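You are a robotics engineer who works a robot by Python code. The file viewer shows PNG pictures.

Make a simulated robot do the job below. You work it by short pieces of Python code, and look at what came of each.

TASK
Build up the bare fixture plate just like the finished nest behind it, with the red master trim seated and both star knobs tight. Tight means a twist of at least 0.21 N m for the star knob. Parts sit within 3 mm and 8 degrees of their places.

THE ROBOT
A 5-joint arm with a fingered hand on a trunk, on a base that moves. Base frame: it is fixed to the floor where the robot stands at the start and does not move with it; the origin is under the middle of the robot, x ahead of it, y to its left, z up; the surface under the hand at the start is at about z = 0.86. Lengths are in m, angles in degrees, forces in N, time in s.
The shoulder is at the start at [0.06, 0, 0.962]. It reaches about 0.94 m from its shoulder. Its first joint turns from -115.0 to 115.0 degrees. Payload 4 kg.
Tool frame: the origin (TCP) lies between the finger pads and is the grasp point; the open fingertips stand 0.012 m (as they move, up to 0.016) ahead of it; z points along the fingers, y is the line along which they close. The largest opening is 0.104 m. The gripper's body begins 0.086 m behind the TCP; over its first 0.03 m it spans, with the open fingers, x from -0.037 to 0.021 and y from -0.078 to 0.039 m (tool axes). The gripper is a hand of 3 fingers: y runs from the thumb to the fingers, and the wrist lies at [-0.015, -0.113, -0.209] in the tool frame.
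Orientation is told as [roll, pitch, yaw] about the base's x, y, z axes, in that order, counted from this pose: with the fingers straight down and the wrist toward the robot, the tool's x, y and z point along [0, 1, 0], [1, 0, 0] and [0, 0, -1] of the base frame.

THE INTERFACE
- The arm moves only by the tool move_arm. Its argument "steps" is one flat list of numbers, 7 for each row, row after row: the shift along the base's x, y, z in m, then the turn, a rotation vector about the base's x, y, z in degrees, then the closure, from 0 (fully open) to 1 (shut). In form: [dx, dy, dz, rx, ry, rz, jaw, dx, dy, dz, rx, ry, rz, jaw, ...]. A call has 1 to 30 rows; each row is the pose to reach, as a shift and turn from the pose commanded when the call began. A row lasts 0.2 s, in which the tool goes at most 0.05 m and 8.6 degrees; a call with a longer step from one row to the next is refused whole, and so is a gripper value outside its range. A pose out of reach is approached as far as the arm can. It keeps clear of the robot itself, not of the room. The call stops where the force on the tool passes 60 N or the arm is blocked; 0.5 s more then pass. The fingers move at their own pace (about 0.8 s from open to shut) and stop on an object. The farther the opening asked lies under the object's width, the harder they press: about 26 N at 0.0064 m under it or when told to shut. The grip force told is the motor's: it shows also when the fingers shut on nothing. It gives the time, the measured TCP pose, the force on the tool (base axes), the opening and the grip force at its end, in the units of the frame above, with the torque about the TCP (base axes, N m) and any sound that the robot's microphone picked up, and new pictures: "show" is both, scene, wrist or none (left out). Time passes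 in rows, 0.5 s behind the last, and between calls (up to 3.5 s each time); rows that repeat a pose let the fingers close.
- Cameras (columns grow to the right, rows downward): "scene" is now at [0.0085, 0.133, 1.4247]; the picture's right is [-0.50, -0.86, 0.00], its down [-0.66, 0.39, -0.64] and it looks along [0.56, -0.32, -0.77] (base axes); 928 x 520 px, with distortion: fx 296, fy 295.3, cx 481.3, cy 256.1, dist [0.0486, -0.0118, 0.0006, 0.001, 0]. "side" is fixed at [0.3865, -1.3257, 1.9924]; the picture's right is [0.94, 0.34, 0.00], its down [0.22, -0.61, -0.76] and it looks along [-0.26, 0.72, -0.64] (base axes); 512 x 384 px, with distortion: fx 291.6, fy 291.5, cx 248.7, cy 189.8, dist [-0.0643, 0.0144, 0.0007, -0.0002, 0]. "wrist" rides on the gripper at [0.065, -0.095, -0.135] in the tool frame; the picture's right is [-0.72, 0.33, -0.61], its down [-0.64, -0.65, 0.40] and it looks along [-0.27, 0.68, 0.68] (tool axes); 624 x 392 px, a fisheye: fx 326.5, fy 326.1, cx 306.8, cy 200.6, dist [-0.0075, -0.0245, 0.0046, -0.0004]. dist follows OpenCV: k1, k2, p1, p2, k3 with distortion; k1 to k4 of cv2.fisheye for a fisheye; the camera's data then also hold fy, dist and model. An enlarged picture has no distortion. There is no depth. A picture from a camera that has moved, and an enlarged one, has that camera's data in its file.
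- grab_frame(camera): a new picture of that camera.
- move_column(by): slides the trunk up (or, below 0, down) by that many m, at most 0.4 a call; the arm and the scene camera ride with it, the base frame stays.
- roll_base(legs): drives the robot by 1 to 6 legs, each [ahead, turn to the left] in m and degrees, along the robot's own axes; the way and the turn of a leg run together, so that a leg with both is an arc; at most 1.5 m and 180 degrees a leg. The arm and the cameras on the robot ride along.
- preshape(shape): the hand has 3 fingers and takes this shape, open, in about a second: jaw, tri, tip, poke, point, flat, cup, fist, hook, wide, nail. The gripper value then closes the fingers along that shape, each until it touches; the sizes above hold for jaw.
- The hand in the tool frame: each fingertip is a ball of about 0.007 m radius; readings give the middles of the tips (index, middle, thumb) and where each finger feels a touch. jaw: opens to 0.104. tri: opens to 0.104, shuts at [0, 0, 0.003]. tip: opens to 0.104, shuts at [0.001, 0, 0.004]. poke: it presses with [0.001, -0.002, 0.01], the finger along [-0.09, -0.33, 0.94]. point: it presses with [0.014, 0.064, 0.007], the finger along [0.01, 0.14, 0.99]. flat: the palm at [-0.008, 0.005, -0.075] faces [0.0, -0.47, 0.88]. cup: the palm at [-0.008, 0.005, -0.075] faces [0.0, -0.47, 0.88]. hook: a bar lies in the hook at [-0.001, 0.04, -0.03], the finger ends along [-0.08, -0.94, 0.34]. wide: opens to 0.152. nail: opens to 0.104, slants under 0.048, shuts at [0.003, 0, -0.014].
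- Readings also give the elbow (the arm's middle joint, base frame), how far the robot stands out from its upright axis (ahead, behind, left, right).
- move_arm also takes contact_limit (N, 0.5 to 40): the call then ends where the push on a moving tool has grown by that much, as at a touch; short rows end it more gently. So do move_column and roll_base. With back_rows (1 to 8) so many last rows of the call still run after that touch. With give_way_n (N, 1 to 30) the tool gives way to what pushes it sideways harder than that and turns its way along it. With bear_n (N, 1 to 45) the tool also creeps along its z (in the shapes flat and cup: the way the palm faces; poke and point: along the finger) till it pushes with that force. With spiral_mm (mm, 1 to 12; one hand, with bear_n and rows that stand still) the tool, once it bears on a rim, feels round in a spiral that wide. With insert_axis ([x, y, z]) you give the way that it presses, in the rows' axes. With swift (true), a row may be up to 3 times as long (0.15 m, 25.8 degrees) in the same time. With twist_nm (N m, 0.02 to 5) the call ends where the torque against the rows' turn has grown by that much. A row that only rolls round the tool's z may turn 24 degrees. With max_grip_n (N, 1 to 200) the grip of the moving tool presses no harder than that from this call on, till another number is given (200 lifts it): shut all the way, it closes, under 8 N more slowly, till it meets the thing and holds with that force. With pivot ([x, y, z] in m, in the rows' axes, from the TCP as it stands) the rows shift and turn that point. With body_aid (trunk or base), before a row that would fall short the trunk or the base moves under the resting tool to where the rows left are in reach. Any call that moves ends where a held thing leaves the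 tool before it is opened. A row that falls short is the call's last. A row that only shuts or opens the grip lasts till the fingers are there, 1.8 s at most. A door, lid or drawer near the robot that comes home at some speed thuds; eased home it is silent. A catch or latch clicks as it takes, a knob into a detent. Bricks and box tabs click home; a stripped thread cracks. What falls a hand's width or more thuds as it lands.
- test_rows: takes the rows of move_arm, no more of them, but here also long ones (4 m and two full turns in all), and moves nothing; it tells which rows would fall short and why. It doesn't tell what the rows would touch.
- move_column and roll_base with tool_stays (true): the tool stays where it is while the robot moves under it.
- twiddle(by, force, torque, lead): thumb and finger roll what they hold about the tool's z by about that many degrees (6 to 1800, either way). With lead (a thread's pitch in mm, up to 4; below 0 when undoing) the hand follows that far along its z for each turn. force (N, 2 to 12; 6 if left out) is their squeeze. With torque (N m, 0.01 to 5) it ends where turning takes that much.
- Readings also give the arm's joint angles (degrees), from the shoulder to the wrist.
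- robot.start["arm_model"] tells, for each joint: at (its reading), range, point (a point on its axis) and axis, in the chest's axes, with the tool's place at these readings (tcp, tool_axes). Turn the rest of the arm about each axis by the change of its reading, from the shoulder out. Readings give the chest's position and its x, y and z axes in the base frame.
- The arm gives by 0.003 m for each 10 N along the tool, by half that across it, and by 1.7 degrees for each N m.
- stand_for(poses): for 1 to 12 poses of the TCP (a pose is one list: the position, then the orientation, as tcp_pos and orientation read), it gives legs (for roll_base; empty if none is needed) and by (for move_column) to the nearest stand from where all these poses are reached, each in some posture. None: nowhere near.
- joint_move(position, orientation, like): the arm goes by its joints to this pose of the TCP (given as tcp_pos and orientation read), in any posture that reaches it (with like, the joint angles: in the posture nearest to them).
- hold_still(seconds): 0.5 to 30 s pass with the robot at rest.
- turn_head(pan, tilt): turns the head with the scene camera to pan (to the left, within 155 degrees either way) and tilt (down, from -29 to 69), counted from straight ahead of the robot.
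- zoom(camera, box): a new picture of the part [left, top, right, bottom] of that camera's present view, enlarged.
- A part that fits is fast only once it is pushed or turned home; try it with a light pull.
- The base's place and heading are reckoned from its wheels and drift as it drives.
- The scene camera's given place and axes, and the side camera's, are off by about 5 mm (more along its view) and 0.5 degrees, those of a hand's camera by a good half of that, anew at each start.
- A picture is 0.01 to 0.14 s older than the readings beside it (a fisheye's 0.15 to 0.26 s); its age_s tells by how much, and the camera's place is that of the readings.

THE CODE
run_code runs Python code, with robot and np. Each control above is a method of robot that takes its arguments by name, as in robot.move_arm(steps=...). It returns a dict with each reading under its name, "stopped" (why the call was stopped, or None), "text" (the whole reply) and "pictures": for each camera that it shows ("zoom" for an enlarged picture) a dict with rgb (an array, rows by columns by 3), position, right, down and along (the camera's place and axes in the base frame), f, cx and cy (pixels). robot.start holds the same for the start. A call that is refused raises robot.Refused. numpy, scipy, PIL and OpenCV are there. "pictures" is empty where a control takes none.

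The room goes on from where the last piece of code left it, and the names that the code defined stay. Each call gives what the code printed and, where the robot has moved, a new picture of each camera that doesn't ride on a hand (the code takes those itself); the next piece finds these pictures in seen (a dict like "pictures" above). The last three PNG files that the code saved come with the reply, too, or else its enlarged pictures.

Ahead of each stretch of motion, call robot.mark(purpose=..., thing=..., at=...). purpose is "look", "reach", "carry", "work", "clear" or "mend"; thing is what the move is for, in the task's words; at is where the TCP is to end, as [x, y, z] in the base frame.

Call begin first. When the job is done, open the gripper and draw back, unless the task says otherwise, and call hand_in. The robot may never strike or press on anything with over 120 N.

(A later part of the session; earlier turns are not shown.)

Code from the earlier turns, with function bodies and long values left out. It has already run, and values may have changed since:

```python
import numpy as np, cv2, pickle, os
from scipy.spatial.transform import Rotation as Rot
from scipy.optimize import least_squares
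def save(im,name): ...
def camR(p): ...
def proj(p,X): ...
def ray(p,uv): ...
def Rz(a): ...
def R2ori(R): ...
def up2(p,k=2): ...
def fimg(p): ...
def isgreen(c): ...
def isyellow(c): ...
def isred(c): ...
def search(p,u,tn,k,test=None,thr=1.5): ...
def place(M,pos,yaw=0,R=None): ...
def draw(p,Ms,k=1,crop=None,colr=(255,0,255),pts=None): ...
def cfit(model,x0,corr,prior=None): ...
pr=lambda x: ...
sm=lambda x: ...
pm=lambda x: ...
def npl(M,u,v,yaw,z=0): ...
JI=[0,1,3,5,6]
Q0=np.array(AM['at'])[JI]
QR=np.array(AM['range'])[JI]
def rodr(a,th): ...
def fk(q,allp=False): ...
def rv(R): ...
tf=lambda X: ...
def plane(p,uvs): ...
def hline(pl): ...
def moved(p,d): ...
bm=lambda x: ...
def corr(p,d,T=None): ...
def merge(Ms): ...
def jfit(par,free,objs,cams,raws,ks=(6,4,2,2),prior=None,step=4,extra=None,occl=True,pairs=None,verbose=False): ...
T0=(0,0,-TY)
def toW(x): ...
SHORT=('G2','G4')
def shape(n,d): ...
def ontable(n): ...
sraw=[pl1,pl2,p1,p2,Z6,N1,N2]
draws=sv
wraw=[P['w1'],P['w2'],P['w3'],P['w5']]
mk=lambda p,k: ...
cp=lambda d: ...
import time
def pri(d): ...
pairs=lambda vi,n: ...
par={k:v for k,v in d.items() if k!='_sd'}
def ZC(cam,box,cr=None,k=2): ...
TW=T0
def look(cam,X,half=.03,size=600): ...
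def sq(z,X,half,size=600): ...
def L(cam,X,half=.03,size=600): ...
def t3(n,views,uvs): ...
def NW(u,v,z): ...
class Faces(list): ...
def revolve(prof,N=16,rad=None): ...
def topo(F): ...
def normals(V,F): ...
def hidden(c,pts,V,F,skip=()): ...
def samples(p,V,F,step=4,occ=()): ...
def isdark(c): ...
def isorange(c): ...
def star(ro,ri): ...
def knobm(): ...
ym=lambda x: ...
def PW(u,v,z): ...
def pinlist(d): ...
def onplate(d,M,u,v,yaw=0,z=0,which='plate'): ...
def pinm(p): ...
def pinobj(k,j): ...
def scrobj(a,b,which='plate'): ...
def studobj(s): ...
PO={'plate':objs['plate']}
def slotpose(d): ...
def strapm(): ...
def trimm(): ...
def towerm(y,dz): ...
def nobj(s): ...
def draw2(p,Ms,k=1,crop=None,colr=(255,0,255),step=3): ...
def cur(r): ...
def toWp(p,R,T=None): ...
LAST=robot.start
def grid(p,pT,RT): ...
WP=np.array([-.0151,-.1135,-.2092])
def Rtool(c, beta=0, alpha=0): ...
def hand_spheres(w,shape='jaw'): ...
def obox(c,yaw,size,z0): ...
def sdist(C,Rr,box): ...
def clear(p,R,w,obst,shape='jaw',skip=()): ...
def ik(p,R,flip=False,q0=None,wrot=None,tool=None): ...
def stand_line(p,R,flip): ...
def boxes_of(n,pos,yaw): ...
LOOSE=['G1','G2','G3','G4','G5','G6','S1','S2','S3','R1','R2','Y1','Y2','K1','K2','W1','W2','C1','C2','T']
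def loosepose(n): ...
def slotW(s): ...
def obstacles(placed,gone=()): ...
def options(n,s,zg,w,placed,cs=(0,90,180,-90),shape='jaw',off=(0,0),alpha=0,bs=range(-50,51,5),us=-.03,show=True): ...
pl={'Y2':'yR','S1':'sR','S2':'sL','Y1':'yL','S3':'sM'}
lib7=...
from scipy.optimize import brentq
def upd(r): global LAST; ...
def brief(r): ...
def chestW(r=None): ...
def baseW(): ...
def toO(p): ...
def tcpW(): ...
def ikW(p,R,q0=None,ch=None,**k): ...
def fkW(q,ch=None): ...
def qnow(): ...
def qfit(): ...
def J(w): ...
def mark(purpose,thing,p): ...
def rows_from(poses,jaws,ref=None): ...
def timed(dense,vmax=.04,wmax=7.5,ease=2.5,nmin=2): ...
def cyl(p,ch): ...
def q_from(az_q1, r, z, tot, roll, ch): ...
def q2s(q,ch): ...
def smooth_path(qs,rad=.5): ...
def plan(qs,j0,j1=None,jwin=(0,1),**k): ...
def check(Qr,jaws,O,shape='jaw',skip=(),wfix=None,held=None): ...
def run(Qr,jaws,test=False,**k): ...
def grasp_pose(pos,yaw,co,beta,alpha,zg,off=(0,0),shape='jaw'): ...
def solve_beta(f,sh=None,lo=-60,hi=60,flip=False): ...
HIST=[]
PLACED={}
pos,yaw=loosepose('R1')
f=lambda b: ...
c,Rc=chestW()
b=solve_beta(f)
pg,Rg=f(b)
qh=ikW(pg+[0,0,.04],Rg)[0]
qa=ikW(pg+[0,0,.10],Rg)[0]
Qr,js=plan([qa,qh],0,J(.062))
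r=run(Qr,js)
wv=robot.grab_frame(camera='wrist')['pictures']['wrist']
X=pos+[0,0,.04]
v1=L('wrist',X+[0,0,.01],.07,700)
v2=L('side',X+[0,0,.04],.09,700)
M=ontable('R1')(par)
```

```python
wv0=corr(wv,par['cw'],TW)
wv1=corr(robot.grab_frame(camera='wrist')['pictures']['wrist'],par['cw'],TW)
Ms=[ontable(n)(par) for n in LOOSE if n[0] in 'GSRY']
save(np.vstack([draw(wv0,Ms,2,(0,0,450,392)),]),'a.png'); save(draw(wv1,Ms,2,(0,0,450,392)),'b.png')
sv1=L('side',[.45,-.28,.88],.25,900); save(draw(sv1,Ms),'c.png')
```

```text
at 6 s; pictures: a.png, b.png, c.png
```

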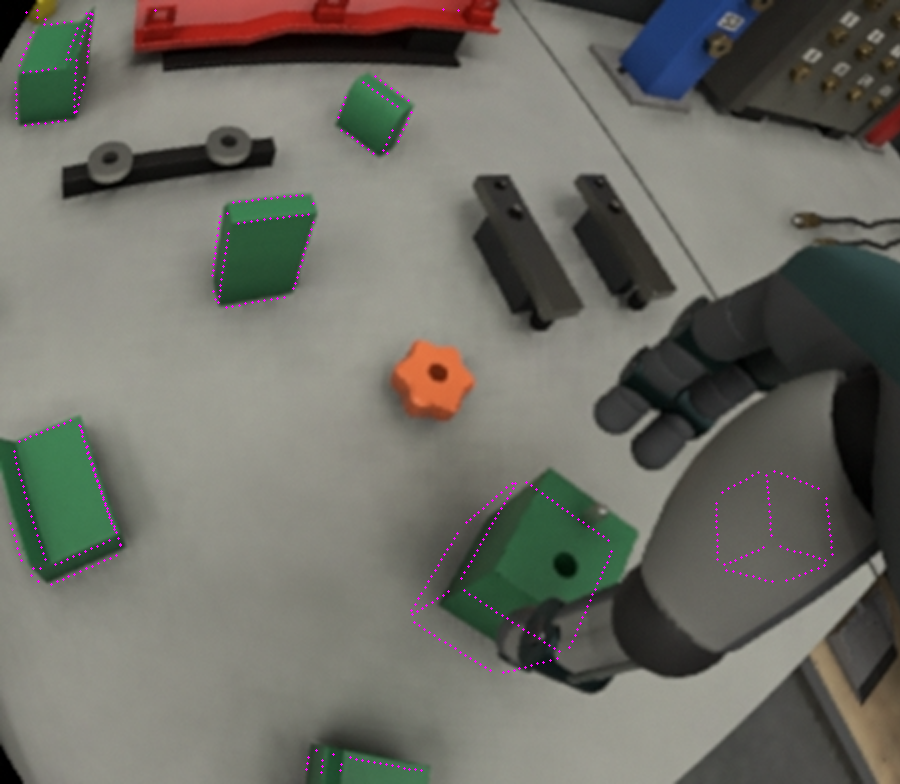

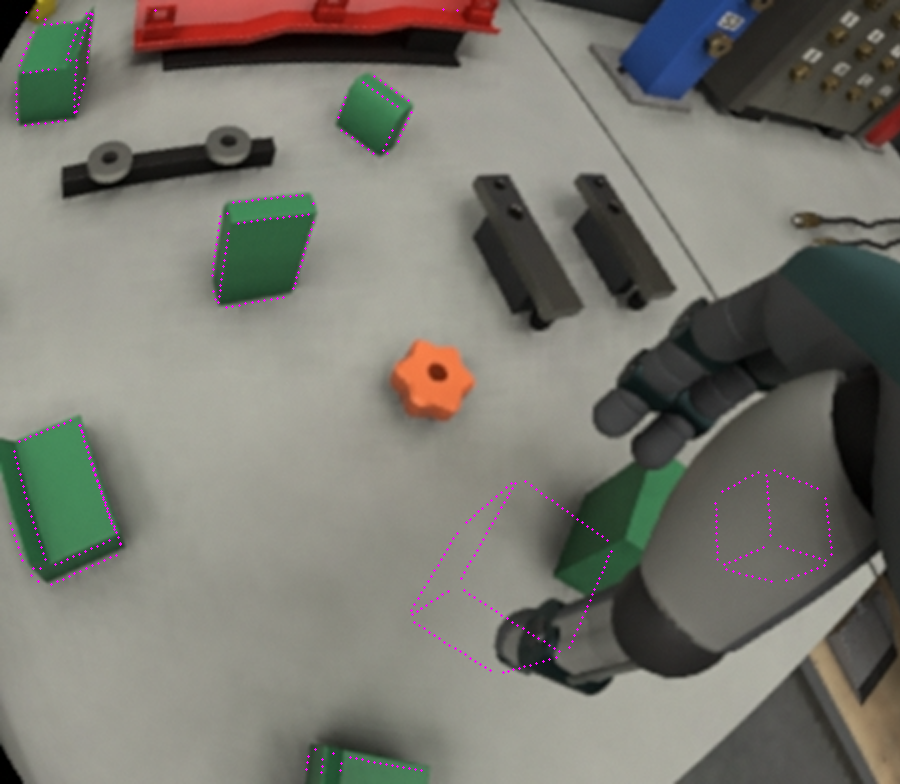

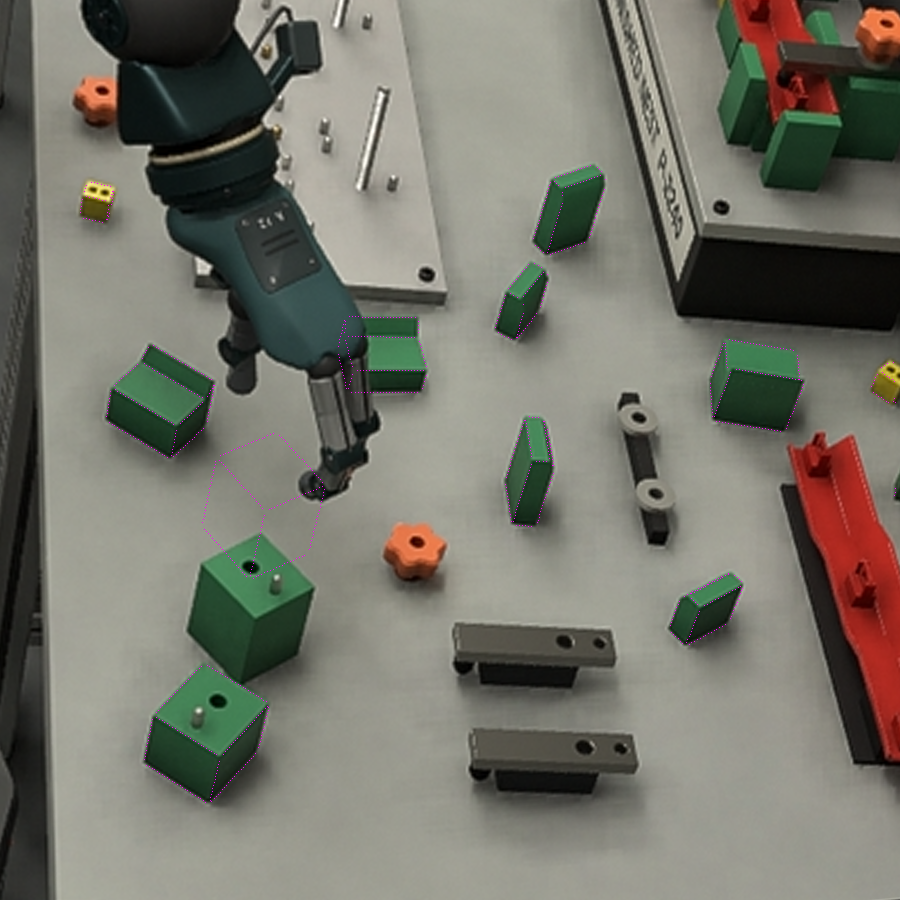

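```python
lib8=r'''
CK={'scene':'cs','side':'cd','wrist':'cw'}
def hand_mask(p,raw,grow=.004):
    h,w=raw['rgb'].shape[:2]; m=np.ones((h,w),np.uint8); pT,RT=tcpW()
    C,Rr=hand_spheres(LAST['gripper_width'],'jaw' if LAST['shape']=='jaw' else 'tip'); C=C@RT.T+pT
    if raw['cam']=='wrist': C,Rr=C[:-10],Rr[:-10]
    else:
        c,Rc=chestW(); _,_,J5=fk(qnow(),True); J5=J5@Rc.T+c
        for a,b in((J5[0],J5[1]),(J5[1],J5[2]),(J5[2],J5[3])):
            t=np.linspace(0,1,12)[:,None]; C=np.vstack([C,a*(1-t)+b*t]); Rr=np.r_[Rr,np.full(12,.058)]
    an=np.linspace(0,2*np.pi,16,endpoint=False)
    for c,r in zip(C,Rr+grow):
        d=c-p['position']; D=np.linalg.norm(d); d/=D
        if D<=r*1.05: continue
        e1=np.cross(d,[.3,.5,.8]); e1/=np.linalg.norm(e1); e2=np.cross(d,e1); t=r/np.sqrt(D*D-r*r)
        X=p['position']+.1*(d+t*(np.cos(an)[:,None]*e1+np.sin(an)[:,None]*e2))
        if ((X-p['position'])@p['along']).min()<.005: continue
        cv2.fillPoly(m,[np.clip(proj(p,X),-2e4,2e4).astype(np.int32)],0)
    return m>0
_FR={}
def frame(cam):
    key=(cam,len(HIST))
    if key not in _FR:
        if len(_FR)>12: _FR.clear()
        _FR[key]=robot.grab_frame(camera=cam)['pictures'][cam]
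    return _FR[key]
def shot(cam,X,half,mask=True):
    p0=corr(frame(cam),par[CK[cam]],TW if cam!='side' else T0); h,w=p0['rgb'].shape[:2]
    X=np.array(X,float); Rc=camR(p0); dv=X-p0['position']; dv/=np.linalg.norm(dv)
    if dv@Rc[2]<.3: return None
    e1=np.cross(Rc[1],dv); e1/=np.linalg.norm(e1); e2=np.cross(dv,e1)
    an=np.arange(8)*np.pi/4; u=proj(p0,X+half*1.1*(np.cos(an)[:,None]*e1+np.sin(an)[:,None]*e2))
    box=[int(max(0,u[:,0].min())),int(max(0,u[:,1].min())),int(min(w,np.ceil(u[:,0].max()))),int(min(h,np.ceil(u[:,1].max())))]
    if box[2]-box[0]<8 or box[3]-box[1]<8: return None
    z=robot.zoom(camera=cam,box=box)['pictures']['zoom']; z['cam']=cam; z['h']=len(HIST); z['Ti']=TI
    k=z['f']/p0['f']/6.3
    if k>1.15:
        z['rgb']=cv2.resize(z['rgb'],None,fx=1/k,fy=1/k,interpolation=cv2.INTER_AREA); z['f']/=k; z['cx']=(z['cx']+.5)/k-.5; z['cy']=(z['cy']+.5)/k-.5
    if mask: z['mask']=hand_mask(cw_(z),z)
    fimg(z); return z
def cw_(z,d=None):
    d=par if d is None else d
    if z['cam']=='side': return corr(z,d['cd'],T0)
    T=d.get('T%d'%z['Ti']); T=(T[0]/1e3,T[1]/1e3,T[2]) if T is not None else TW
    q=corr(z,d[CK[z['cam']]],T); hk='h%d'%z['h']
    if z['cam']=='wrist' and hk in d: q=moved(q,d[hk])
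    return q
def camf(z): return lambda d:cw_(z,d)
'''
open('lib8.py','w').write(lib8); exec(lib8)
TI=0
VA=[shot('wrist',X,h) for X,h in(([.49,-.30,.885],.05),([.58,-.385,.875],.06),([.42,-.2,.87],.045),([.29,-.25,.87],.04),([.64,-.21,.88],.06),([.335,-.385,.89],.05))]
VB=[shot('side',[.33,-.42,.885],.12),shot('side',[.66,0,.98],.12)]
VC=[shot('scene',X,h) for X,h in(([.396,.11,.875],.12),([.396,-.07,.875],.12),([.55,-.2,.88],.14))]
print([v['rgb'].shape+(round(v['f']),) for v in VA+VB+VC])
x,e=cfit(bm,[335,-385,-58.6,53.7,43.7,39.7],[(sv1,k,uv) for k,uv in[(0,(188,628)),(1,(243,681)),(5,(303,652)),(3,(201,565)),(2,(254,615)),(6,(314,588)),(7,(261,534))]]); print(x,e)
par['R1old']=par['R1'].copy(); par['R1']=x[:3].copy()
for p in sraw: p.update(cam='scene',h=0,Ti=0)
for p in draws: p.update(cam='side',h=0,Ti=0)
for p in wraw: p.update(cam='wrist',h=0,Ti=0)
OLD=sraw+draws+wraw; NEW=VA+VB[:1]+VC
objs={n:(ontable(n),isgreen if n[0]!='Y' else isyellow) for n in LOOSE if n[0] in 'GSRY'}
objs['R1old']=(lambda d:place(shape('R1',d),np.array([*d['R1old'][:2],d['zt'][0]])/1e3,d['R1old'][2]),isgreen)
objs.update({k:v for k,v in PO.items() if not k.startswith('p_')})
raws=OLD+NEW
def pairs(vi,n):
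    old=raws[vi]['h']==0
    if n=='R1': return not old
    if n=='R1old': return old
    if raws[vi]['cam']=='wrist' and n[0] not in 'GSR': return False
    return True
par['h%d'%len(HIST)]=np.zeros(6)
free=['cs','cw','cd','zt','plate','pdim','gd','gh','sd','sh','rd','rh','yd','R1old','h%d'%len(HIST)]+[n for n in LOOSE if n[0] in 'GSRY']
hk='h%d'%len(HIST)
def pri(d): return np.r_[cp(d),(d['gd']-[34,13.8,4,6])*[.5,.5,3,3],(d['sd'][2:]-[7,9]),(d['pdim'][2]-12)*2,(d['yd']-[13.7,16,17]),d[hk]/[.2,.2,.2,.04,.04,.04]*2]
t=time.time()
d,info=jfit(par,free,objs,[camf(z) for z in raws],raws,ks=(8,4,2),prior=pri,step=8,pairs=pairs)
print(time.time()-t)
for k in free: print(k,d[k].round(2),d['_sd'][k].round(2))
print({k:v for k,v in info.items() if k[0]>=len(OLD)})
Ms=[o[0](d) for n,o in objs.items() if n!='R1old']
save(np.hstack([draw(cw_(z,d),Ms) for z in (VA[0],VA[2],VA[5])]),'a.png')
```

```text
[(624, 624, 3, 906), (624, 624, 3, 1085), (624, 624, 3, 740), (624, 624, 3, 1032), (624, 624, 3, 356), (624, 624, 3, 1320), (384, 512, 3, 1965), (308, 411, 3, 1837), (518, 928, 3, 1318), (518, 928, 3, 1527), (518, 928, 3, 1533)]
[ 327.0288 -407.5406  -55.1955   49.6145   43.3419   39.6535] 3.715496171896575
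19.861637830734253
cs [-0.22 -0.91  3.56 -0.34 -0.36  0.63] [0.44 0.38 0.59 0.01 0.02 0.02]
cw [ 0.72  1.15 -1.48 -0.09 -0.05 -0.09] [0.38 0.36 0.58 0.02 0.02 0.02]
cd [ 0.12  2.11 -4.42  0.16 -0.1   0.07] [0.68 0.65 0.58 0.01 0.02 0.02]
zt [860.9] [0.53]
plate [395.83  26.36  -0.71] [0.36 0.44 0.03]
pdim [148.99 339.09  11.47] [0.03 0.04 0.04]
gd [33.71 13.69  3.69  5.82] [0.02 0.02 0.03 0.11]
gh [31.74 51.56] [0.04 0.03]
sd [34.59 43.78  7.1   9.02] [0.02 0.03 0.01 0.05]
sh [33.54 17.61 26.41] [0.04 0.05 0.07]
rd [43.67 39.7 ] [0.09 0.08]
rh [53.78 37.78] [0.15 0.16]
yd [13.71 16.79 16.58] [0.06 0.08 0.09]
R1old [ 338.38 -338.8   -58.55] [0.38 0.45 0.23]
h2 [-0.07  0.07  0.08  0.01  0.   -0.02] [0.05 0.05 0.05 0.01 0.01 0.01]
G1 [550.97 -78.43 -60.84] [0.36 0.43 0.13]
G2 [ 512.11 -152.72  -34.4 ] [0.36 0.43 0.2 ]
G3 [ 491.59 -303.03   -1.77] [0.37 0.43 0.07]
G4 [ 579.51 -389.07  122.68] [0.38 0.44 0.12]
G5 [ 737.45 -284.31 -106.  ] [0.37 0.44 0.1 ]
G6 [ 736.61 -515.79 -148.19] [0.4  0.45 0.08]
S1 [ 643.92 -214.42  -98.54] [0.36 0.43 0.06]
S2 [ 422.39 -202.9    94.18] [0.36 0.43 0.04]
S3 [ 290.12 -254.55   51.65] [0.37 0.45 0.04]
R1 [ 325.75 -412.86  -55.5 ] [0.39 0.47 0.26]
R2 [ 298.61 -487.91 -128.5 ] [0.4  0.47 0.2 ]
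Y1 [264.35 -81.57  75.05] [0.36 0.46 0.42]
Y2 [ 737.07 -196.47   43.8 ] [0.37 0.44 0.41]
{(15, 'G3'): (117, 0.19), (15, 'G4'): (62, 0.2), (16, 'G3'): (84, 0.2), (16, 'G4'): (87, 0.23), (16, 'G6'): (26, 0.3), (17, 'S2'): (209, 0.09), (18, 'S3'): (185, 0.24), (19, 'G4'): (13, 0.18), (19, 'G5'): (30, 0.23), (19, 'S1'): (72, 0.13), (21, 'G3'): (29, 0.17), (21, 'S2'): (7, 0.17), (21, 'S3'): (33, 0.32), (21, 'R1'): (48, 0.07), (21, 'R2'): (42, 0.13), (22, 'Y1'): (15, 0.08), (22, 'plate'): (253, 0.08), (22, 'scr11'): (42, 0.68), (22, 'scr-11'): (41, 0.66), (22, 'scr-1-1'): (42, 0.36), (22, 'studL'): (44, 0.33), (22, 'studR'): (15, 0.7), (23, 'G1'): (39, 0.14), (23, 'G2'): (29, 0.22), (23, 'S2'): (53, 0.18), (23, 'S3'): (29, 0.25), (23, 'Y1'): (17, 0.1), (23, 'plate'): (206, 0.08), (23, 'scr1-1'): (42, 0.52), (23, 'scr-1-1'): (42, 0.42), (23, 'studL'): (46, 0.26), (23, 'studR'): (48, 0.2), (24, 'G1'): (39, 0.11), (24, 'G2'): (29, 0.3), (24, 'G3'): (35, 0.2), (24, 'G4'): (26, 0.12), (24, 'G5'): (28, 0.16), (24, 'S1'): (52, 0.11), (24, 'S2'): (53, 0.24), (24, 'S3'): (28, 0.25), (24, 'Y2'): (9, 0.16), (24, 'plate'): (44, 0.19), (24, 'scr1-1'): (42, 0.56), (24, 'studR'): (32, 0.26)}
at 6 s; pictures: a.png
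```

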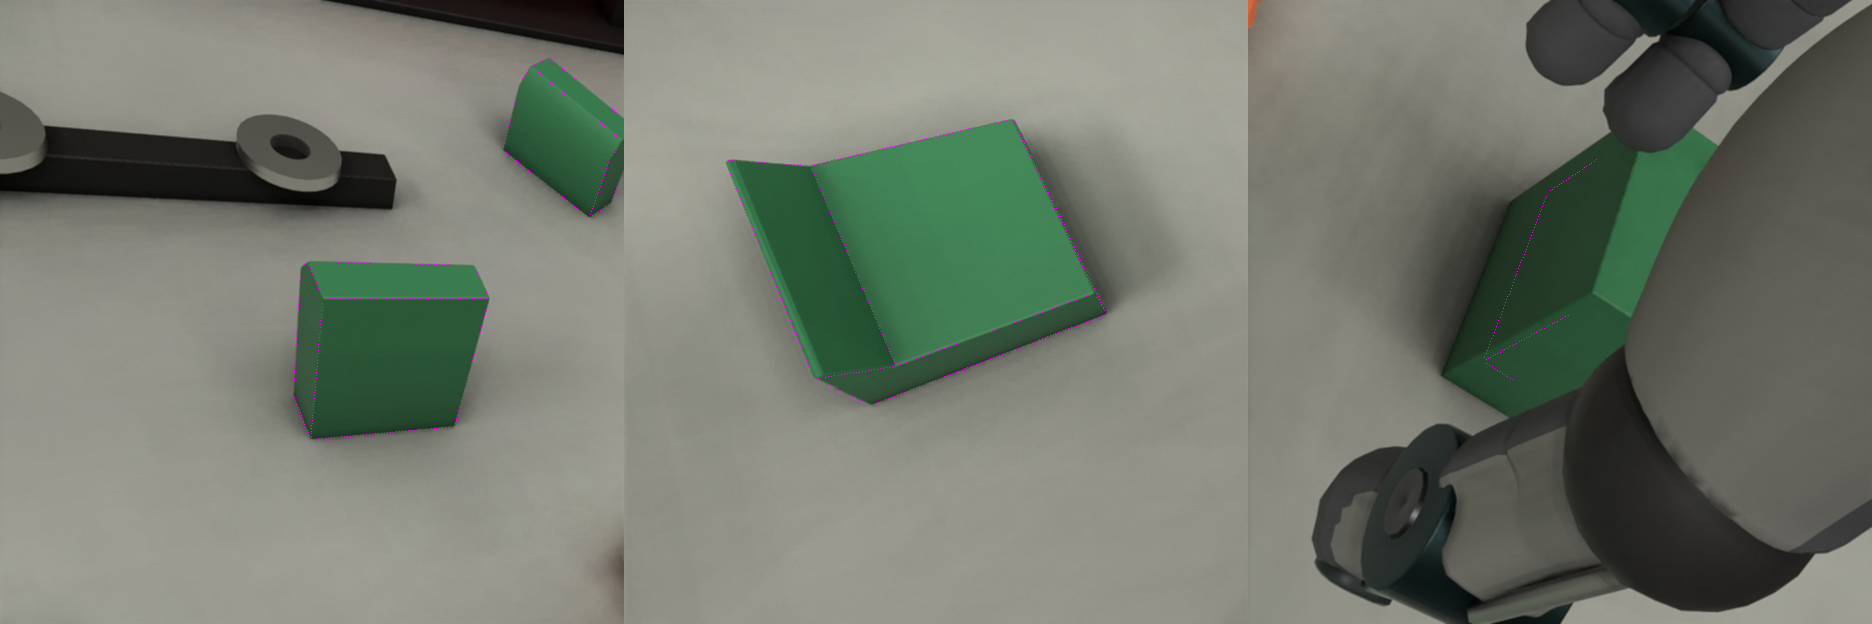

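```python
dv=d['plate']-par['plate']; print(dv)
for k in free:
    if k!=hk: par[k]=d[k]
par.pop(hk)
for n in('K1','K2','W1','W2','C1','C2','T','nest'): par[n][:2]+=dv[:2]
ZT=par['zt'][0]/1e3; ZP=ZT+par['pdim'][2]/1e3
_FR.clear()
z1=shot('wrist',[.335,-.385,.89],.05); z2=shot('side',[.32,-.43,.885],.08)
print(z1['age_s'],z2['age_s'])
Ms=[ontable(n)(par) for n in('R1','R2')]
save(np.hstack([draw(sq(cw_(z),[.326,-.41,.89],.06),Ms) for z in(z1,z2)]),'a.png')
r=robot.grab_frame(camera='side'); print(r.keys(), r['text'])
```

```text
[ 0.0951 -2.1584 -0.0251]
0.177 0.022
dict_keys(['stopped', 'text', 'taken', 'pictures']) taken
at 6 s; pictures: a.png
```

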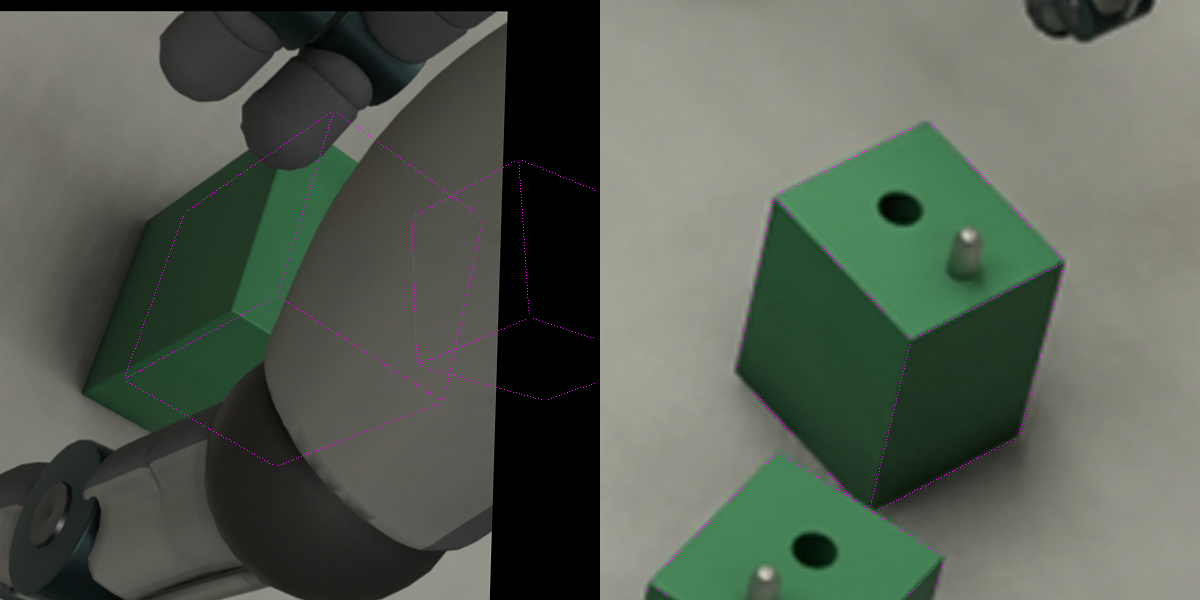

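```python
pos,yaw=loosepose('R1')
f=lambda b:grasp_pose(pos,yaw,0,b,0,.044)
b=solve_beta(f); pg,Rg=f(b); print(b,pg,clear(pg,Rg,.060,obstacles({},('R1',))))
mark('reach','tall clamp riser',pg)
qh=ikW(pg+[0,0,.035],Rg)[0]
Qr,js=plan([qh],J(.062)); check(Qr,js,obstacles({}))
r=run(Qr,js)
def fit_loose(n,cams=('wrist','side'),half=.05,ks=(8,4,2),show='a.png',others=True):
    pos,yaw=loosepose(n); X=pos+[0,0,.02 if n[0] in 'GRS' else .008]
    zs=[z for z in (shot(c,X,half*(1.6 if c=='side' else 1)) for c in cams) if z is not None]
    ob={n:(ontable(n),isgreen if n[0]!='Y' else isyellow)}
    res={}
    for z in zs:
        d,info=jfit(par,[n],ob,[camf(z)],[z],ks=ks,prior=lambda d:(d[n]-par[n])*.05); res[z['cam']]=d[n]
        print(z['cam'],d[n].round(2),'delta',(d[n]-par[n]).round(2),d['_sd'][n].round(2),info)
    save(np.hstack([draw(sq(cw_(z),X,half),[ontable(n)({**par,n:res[z['cam']]})]) for z in zs]),show)
    return res,zs
res,zs=fit_loose('R1')
```

```text
1.6164773391576812 [ 0.3267 -0.4122  0.9084] [(np.float64(26.5), 'R2'), (np.float64(36.3), 'table'), (np.float64(71.9), 'C1'), (np.float64(79.8), 'K2')]
rows 5 min clearance (np.float64(10.1), 'R1', 2)  q end [ 44.4  18.5 128.7  -4.2  -2.7]
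t 7.2 W [ 325.8 -411.2  942.8] ori [ -1.4   0.  -55.7] F [-0.7, 0.8, -0.1] M [0.0, 0.03, -0.03] w 0.0638 g 0.1 q [ 44.5  18.4 128.9  -4.4  -2.5] chest z 1.1209 stopped None
    fingertips: [[0.0061, 0.038, 0.0039], [-0.0115, 0.0399, 0.0032], [-0.0007, -0.0383, 0.0022]] | joints allow a turn about the tool's z of: [0.0, 0.0]
wrist [ 323.76 -412.25  -55.26] delta [-1.99  0.62  0.24] [0.01 0.02 0.03] {(0, 'R1'): (312, 0.34)}
side [ 325.7  -413.22  -55.52] delta [-0.05 -0.35 -0.02] [0.06 0.09 0.21] {(0, 'R1'): (77, 0.09)}
at 7 s; pictures: scene, side, a.png
```

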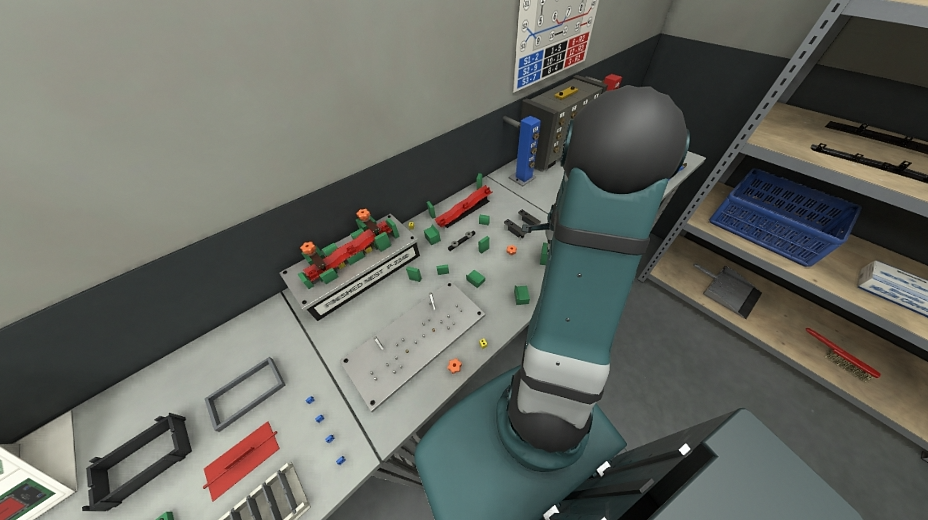

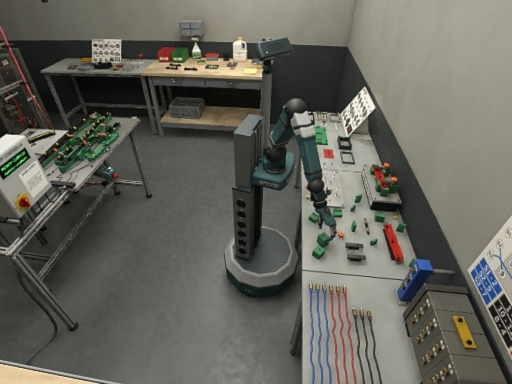

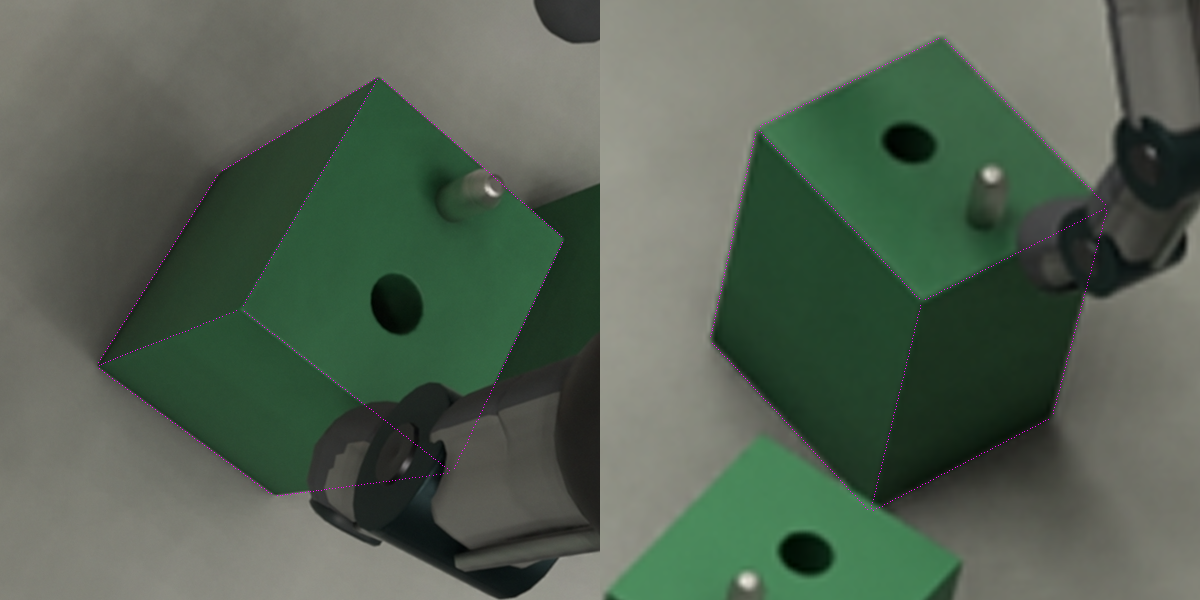

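```python
par['R1']=(res['wrist']+res['side'])/2
pos,yaw=loosepose('R1'); b=solve_beta(f); pg,Rg=f(b)
qg=ikW(pg,Rg)[0]
Qr,js=plan([qg],J(.062),J(.056),vmax=.02)
Qr=np.vstack([Qr,qg,qg,qg]); js=np.r_[js,.6,1,1]
r=run(Qr,js,max_grip_n=18)
GR=dict(n='R1',pose0=(pos,Rz(yaw)),tcp0=tcpW())
def inhand_nominal(GR):
    p,R=GR['tcp0']; return R.T@(GR['pose0'][0]-p),R.T@GR['pose0'][1]
GR['t'],GR['R']=inhand_nominal(GR); print(GR['t']*1e3)
z1=shot('wrist',pg-[0,0,.015],.05); z2=shot('side',pg,.08)
save(np.hstack([draw(sq(cw_(z),pg-[0,0,.01],.055),[ontable('R1')(par)]) for z in(z1,z2)]),'a.png')
```

```text
t 9.9 W [ 325.  -412.8  909.3] ori [ -1.8   0.  -55.4] F [-0.4, 0.2, 0.8] M [0.0, -0.04, 0.03] w 0.0386 g 18.5 q [ 44.6  23.6 129.   -9.7  -3. ] chest z 1.1209 stopped None
    mean force: [0.06, -0.29, -0.18] | fingertips: [[0.0068, 0.0252, 0.005], [-0.0106, 0.0278, 0.0039], [-0.0003, -0.0273, 0.0027]] | touch: [[0.0062, 0.0224, 0.004], [-0.0113, 0.0224, 0.004], [0.0001, -0.0223, 0.0031]] | joints allow a turn about the tool's z of: [0.0, 0.0]
[ 1.3358 -0.2428 48.3834]
at 10 s; pictures: scene, side, a.png
```

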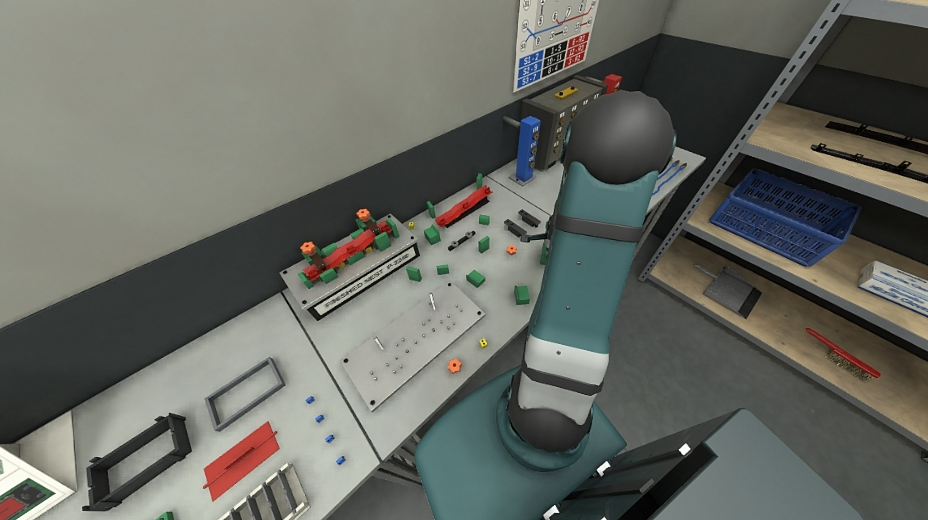

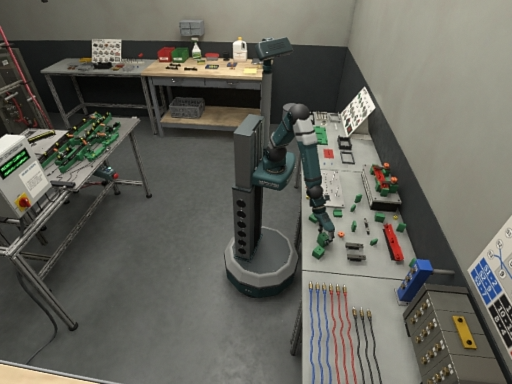

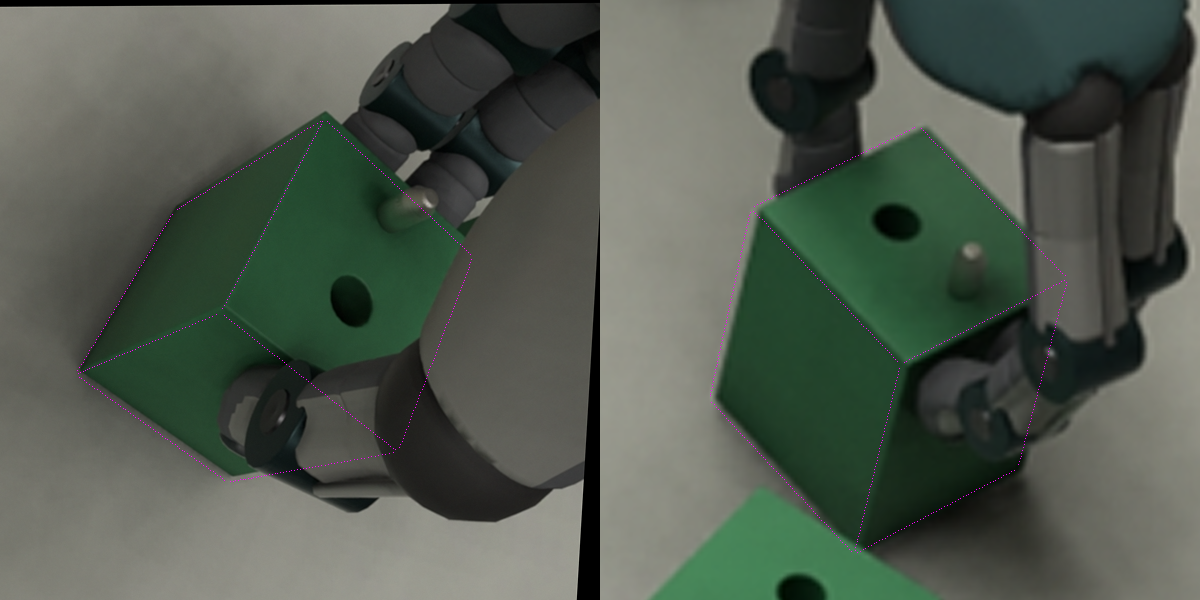

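```python
lib9=r'''
LEGS=[obox([.275,.222],0,(.06,.15,1),0),obox([.275,-.60],0,(.06,.15,1),0),obox([.275,-1.30],0,(.06,.06,1),0),obox([-.3,-1.6],0,(1,.44,1),0),obox([.275,1.15],0,(.06,.3,1),0)]
def base_clear(x,y): return min(sdist(np.array([[x,y,.5]]),.29,b) for b in LEGS)
def wrap(a): return (a+180)%360-180
def tool_for(pos,Rw,GR):
    R=Rw@GR['R'].T; return pos-R@GR['t'],R
def stands(p,R,flip=False,umax=-.07,rmax=.665,thetas=None,start=None,top=5,pref=None,cmin=.03,q1lim=(-96,106)):
    W,h=stand_line(p,R,flip); az=np.degrees(np.arctan2(h[1],h[0])); b0=baseW() if start is None else np.array(start); out=[]
    for r in np.arange(.25,rmax,.004):
        sh=W[:2]-r*h
        if sh[0]>umax+.061 or sh[0]<-.3: continue
        for th in (np.arange(-100,100.1,1) if thetas is None else thetas):
            if not q1lim[0]<=th-az<=q1lim[1]: continue
            c=sh-.06*np.array([np.cos(np.radians(th)),np.sin(np.radians(th))])
            if c[0]>umax: continue
            d=c-b0[:2]; D=np.hypot(*d); a=np.degrees(np.arctan2(d[1],d[0]))
            for sg,hd in((1,a),(-1,wrap(a+180))):
                if abs(hd)>112: continue
                cost=abs(hd-b0[2])+abs(th-hd)+D*100+(pref(c,th,r) if pref else 0)
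                out.append((cost,c,th,r,hd,sg*D))
    out.sort(key=lambda o:o[0]); res=[]
    for cost,c,th,r,hd,D in out:
        cl=min(base_clear(*(b0[:2]+(c-b0[:2])*t)) for t in np.linspace(0.1,1,19))
        if cl<cmin: continue
        res.append(dict(c=c,th=th,r=r,hd=hd,D=D,cl=cl,cost=cost,az=az,t1=hd-b0[2],t2=th-hd))
        if len(res)>=top: break
    return res
def show_st(S):
    for s in S: print('c',s['c'].round(3),'th %.0f r %.3f az %.1f | turn %.1f drive %.3f turn %.1f | clear %.3f cost %.0f'%(s['th'],s['r'],s['az'],s['t1'],s['D'],s['t2'],s['cl'],s['cost']))
def chest_at(c,th): return np.array([c[0],c[1],chestW()[0][2]]),Rz(th)
def heldM(n,d=None):
    return shape(n,par if d is None else d)
def held_pose(GR,x=np.zeros(6),tcp=None):
    p,R=tcpW() if tcp is None else tcp
    Ro=Rot.from_rotvec(x[3:],degrees=True).as_matrix()
    return p+R@(Ro@GR['t']+x[:3]/1e3),R@Ro@GR['R']
def testof(n): return {'G':isgreen,'S':isgreen,'R':isgreen,'Y':isyellow,'T':isred,'K':isorange}.get(n[0])
def fit_held(GR,half=.05,ks=(12,8,4,2),sig=(1,1,1.5,2,2,1.5),show='a.png',cams=('wrist',),commit=True):
    n=GR['n']; pos,Rw=held_pose(GR); M=heldM(n); X=pos+Rw@M[0].mean(0); tcp=tcpW()
    zs=[shot(c,X,half*(1.6 if c=='side' else 1)) for c in cams]
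    ob={n:(lambda d:place(M,held_pose(GR,d['x'],tcp)[0],R=held_pose(GR,d['x'],tcp)[1]),testof(n))}
    d,info=jfit({**par,'x':np.zeros(6)},['x'],ob,[camf(z) for z in zs],zs,ks=ks,prior=lambda d:d['x']/np.array(sig)*2)
    print('in-hand change',d['x'].round(2),d['_sd']['x'].round(2),info)
    save(np.hstack([draw(sq(cw_(z),X,half),[ob[n][0](d)]) for z in zs]),show)
    if commit:
        Ro=Rot.from_rotvec(d['x'][3:],degrees=True).as_matrix(); GR['t']=Ro@GR['t']+d['x'][:3]/1e3; GR['R']=Ro@GR['R']
    return d['x']
'''
open('lib9.py','w').write(lib9); exec(lib9)
ps,ys=slotW('rR'); pt,Rt=tool_for(ps,Rz(ys),GR)
W,h=stand_line(pt,Rt,False); print(pt,W,np.degrees(np.arctan2(h[1],h[0])))
for th in range(-90,1,10):
    sh=np.array([np.cos(np.radians(th)),np.sin(np.radians(th))])*.06; dd=W[:2]-sh; print(th,round(np.degrees(np.arctan2(dd[1],dd[0])),1),round(np.hypot(*dd),3))
```

```text
[ 0.4328 -0.054   0.9208] [ 0.3192 -0.0611  1.1303] -3.1066240135786747
-90 -0.2 0.319
-80 -0.4 0.309
-70 -0.9 0.299
-60 -1.8 0.289
-50 -3.1 0.281
-40 -4.7 0.274
-30 -6.6 0.269
-20 -8.8 0.266
-10 -11.0 0.265
0 -13.3 0.266
at 10 s; pictures: none, as the robot has not moved
```

```python
mark('carry','tall clamp riser',pt)
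ch2=chest_at([0,0],-50)
qt=ikW(pt+[0,0,.105],Rt,ch=ch2)[0]
p,R=tcpW(); ql=ikW(p+[0,0,.10],R)[0]
Qr,js=plan([ql,qt],1.)
held=place(heldM('R1'),GR['t'],R=GR['R'])[0]
check(Qr,js,obstacles({},('R1',)),wfix=.044,held=held); run(Qr,js,test=True)
r=run(Qr,js)
x=fit_held(GR)
```

```text
rows 23 min clearance (np.float64(31.3), 'R2', 0)  q end [-46.9  -5.3 140.8   7.4  -3. ]
every row is in reach
t 15.0 W [ 377.9  212.8 1024.4] ori [-2.   0.2 36.1] F [0.0, -0.3, -1.7] M [0.0, 0.01, 0.0] w 0.0374 g 18.3 q [-46.7  -5.6 141.2   7.6  -3.2] chest z 1.1209 stopped None
    fingertips: [[0.0052, 0.0244, 0.004], [-0.0109, 0.0266, 0.0039], [-0.0003, -0.0273, 0.0027]] | touch: [[0.006, 0.0221, 0.0038], [-0.0109, 0.0217, 0.0036], [0.0006, -0.0218, 0.0031]] | joints allow a turn about the tool's z of: [0.0, 0.0]
in-hand change [-1.11  0.03  0.32 -0.09  0.67 -0.66] [0.04 0.08 0.14 0.04 0.02 0.03] {(0, 'R1'): (220, 0.06)}
at 15 s; pictures: scene, side, a.png
```

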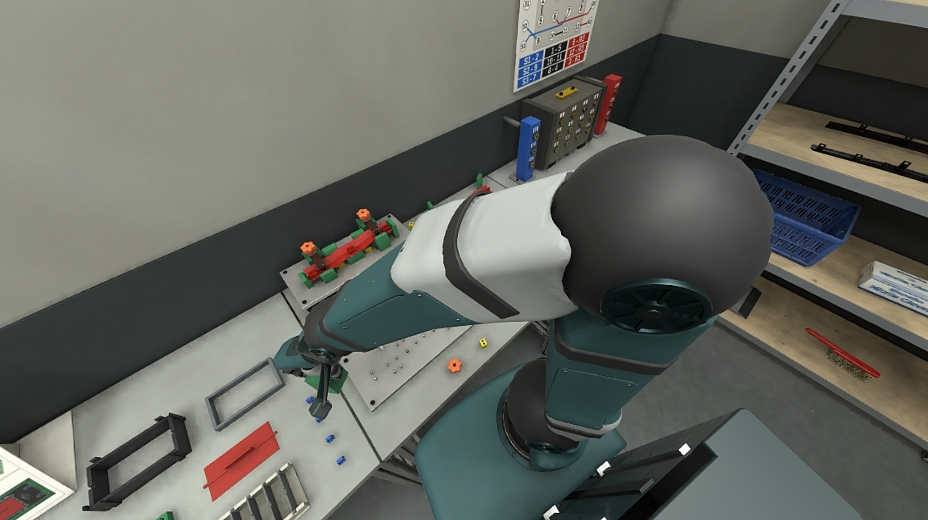

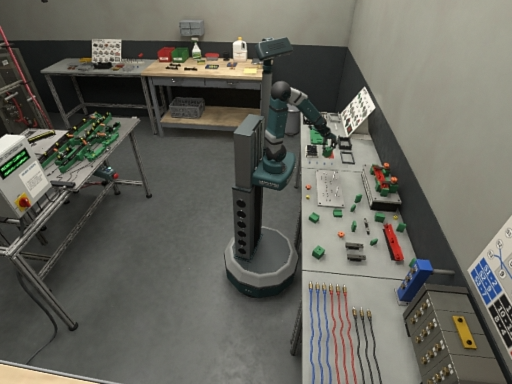

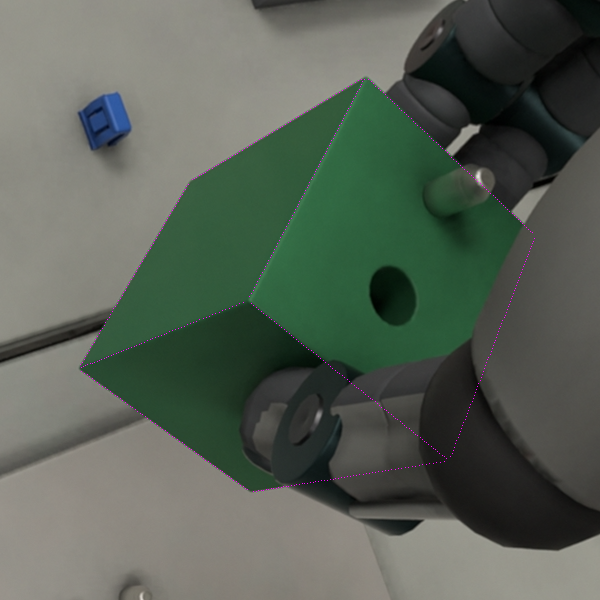

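```python
pos,Rw=held_pose(GR); M=heldM('R1'); X=pos+Rw@M[0].mean(0)
z=shot('wrist',pos+Rw@[0,0,.054],.025); s_=sq(cw_(z),pos+Rw@[0,0,.054],.025)
def on_plane(p,uv,o,Rw):
    d=ray(p,uv); n=Rw[:,2]; t=((o-p['position'])@n)/(d@n); return (p['position']+d*t[:,None]-o)@Rw
g=s_['rgb'].astype(float); m=(g[...,1]<0.62*np.median(g[250:350,200:260,1])).astype(np.uint8)
save(s_['rgb'],'a.png')
def circ_fit(p,o,Rw,c0,r0,k=10):
    x=np.array([c0[0],c0[1],r0])
    for kk in(k,k/2,2):
        an=np.arange(48)*np.pi/24; pt=lambda x,a:o+np.c_[x[0]+x[2]*np.cos(a),x[1]+x[2]*np.sin(a),0*a]/1e3@Rw.T
        u=proj(p,pt(x,an)); tn=proj(p,pt(x,an+.01))-u; tn/=np.linalg.norm(tn,axis=1)[:,None]
        q,nr,ok,gg=search(p,u,tn,kk)
        so=least_squares(lambda x:(((proj(p,pt(x,an))-q)*nr).sum(1)*np.minimum(gg/6,1))[ok],x,loss='cauchy',f_scale=max(.5,kk/4)); x=so.x
    return x,np.median(abs(so.fun)),ok.sum()
print(circ_fit(s_,pos+Rw@[0,0,par['rh'][0]/1e3],Rw,(-6.3,0),4.4))
ps,ys=slotW('rR'); pt,Rt=tool_for(ps,Rz(ys),GR)
W,h=stand_line(pt,Rt,False); az=np.degrees(np.arctan2(h[1],h[0])); print(az,R2ori(Rt))
def g_(th):
    sh=baseW()[:2]+np.array([np.cos(np.radians(th)),np.sin(np.radians(th))])*.06; dd=W[:2]-sh; return np.degrees(np.arctan2(dd[1],dd[0]))-az
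th=brentq(g_,-85,0); print(th,baseW())
```

```text
(array([-5.8935, -0.1543,  4.4599]), np.float64(0.27180017294420317), np.int64(48))
-4.662767973414618 [-2.4711  0.0621 -1.3831]
-34.298920249444095 [  0.0002  -0.0004 -13.2   ]
at 15 s; pictures: a.png
```

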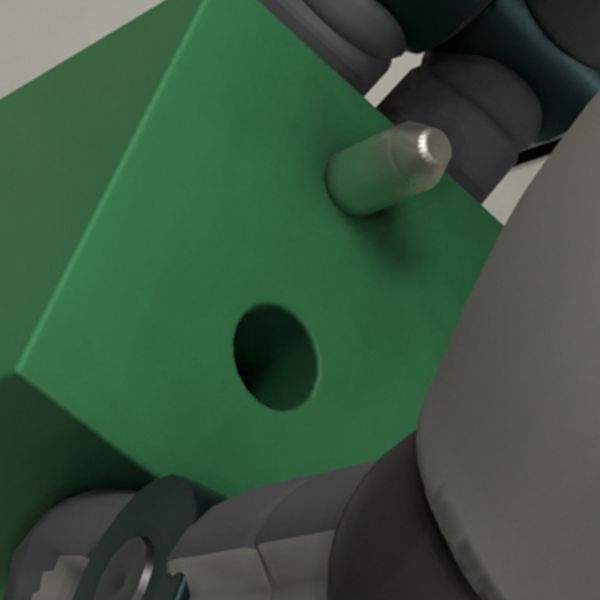

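```python
def slotpose(d):
    us,uf,ub,uy,ut,ur,ve,vs,vb,v0=d['lay']
    return {'eL':(us,ve,-90),'eR':(us,-ve,90),'fL':(uf,vs,0),'fR':(uf,-vs,0),'bL':(ub,vb,180),'bR':(ub,-vb,180),'sL':(us,vs,0),'sM':(us,0,0),'sR':(us,-vs,0),'yL':(uy,vb,0),'yR':(uy,-vb,0),'rL':(ut+6,vs,0),'rR':(ut+6,-vs,0),'cL':(ut,vs,0),'cR':(ut,-vs,0),'T':(us,0,0)}
def world_objs(exclude=(),pins=True):
    o={}
    for n in LOOSE:
        if n in exclude or n[0] not in 'GSRY' or n in GONE: continue
        if n in PLACED: o[n]=((lambda n:lambda d:onplate(d,shape(n,d),*slotpose(d)[PLACED[n]]))(n),testof(n))
        else: o[n]=(ontable(n),testof(n))
    for k,v in PO.items():
        if k.startswith('p_') and (not pins or k[2:4] in PLACED.values()): continue
        o[k]=v
    return o
GONE={'R1'}
def localize(ks=(24,12,6,3),show='b.png',targets=None):
    global TW,TI
    TI+=1; key='T%d'%TI; par[key]=np.array([TW[0]*1e3,TW[1]*1e3,TW[2]])
    tg=targets or [([.396,.1,.875],.16),([.42,-.14,.875],.16),([.58,-.25,.88],.2)]
    zs=[z for z in (shot('scene',X,h) for X,h in tg) if z is not None and z['mask'].mean()>.15]
    ob=world_objs(pins=False); T00=par[key].copy()
    d,info=jfit(par,[key],ob,[camf(z) for z in zs],zs,ks=ks,step=8,prior=lambda d:(d[key]-T00)/[30,30,2])
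    par[key]=d[key]; TW=(d[key][0]/1e3,d[key][1]/1e3,d[key][2])
    n=sum(v[0] for v in info.values()); print('loc delta',(d[key]-T00).round(2),'n',n,'med',round(sum(v[0]*v[1] for v in info.values())/max(n,1),2),'base',baseW().round(3))
    Ms=[o[0](d) for o in ob.values()]
    save(np.vstack([cv2.resize(draw(cw_(z),Ms),(928,518)) for z in zs[:2]]),show); return zs
r=upd(robot.roll_base(legs=[[0,-21.1]])); brief(r); print(r['robot x, y, heading'])
zs=localize()
```

```text
t 16.6 W [ 428.6   64.1 1024.5] ori [-1.8  0.3 15. ] F [-0.5, 0.1, -1.2] M [0.0, 0.03, 0.0] w 0.0372 g 17.9 q [-46.9  -5.8 141.2   7.7  -3. ] chest z 1.1209 stopped None
    fingertips: [[0.0052, 0.0244, 0.004], [-0.0109, 0.0266, 0.0039], [-0.0003, -0.0273, 0.0027]] | touch: [[0.0056, 0.0215, 0.0041], [-0.0113, 0.0218, 0.004], [-0.0013, -0.0218, 0.003]]
[-0.002, -0.0018, -21.2]
loc delta [0.47 0.13 0.29] n 295 med 0.29 base [  0.001  -0.    -33.966]
at 17 s; pictures: scene, side, b.png
```

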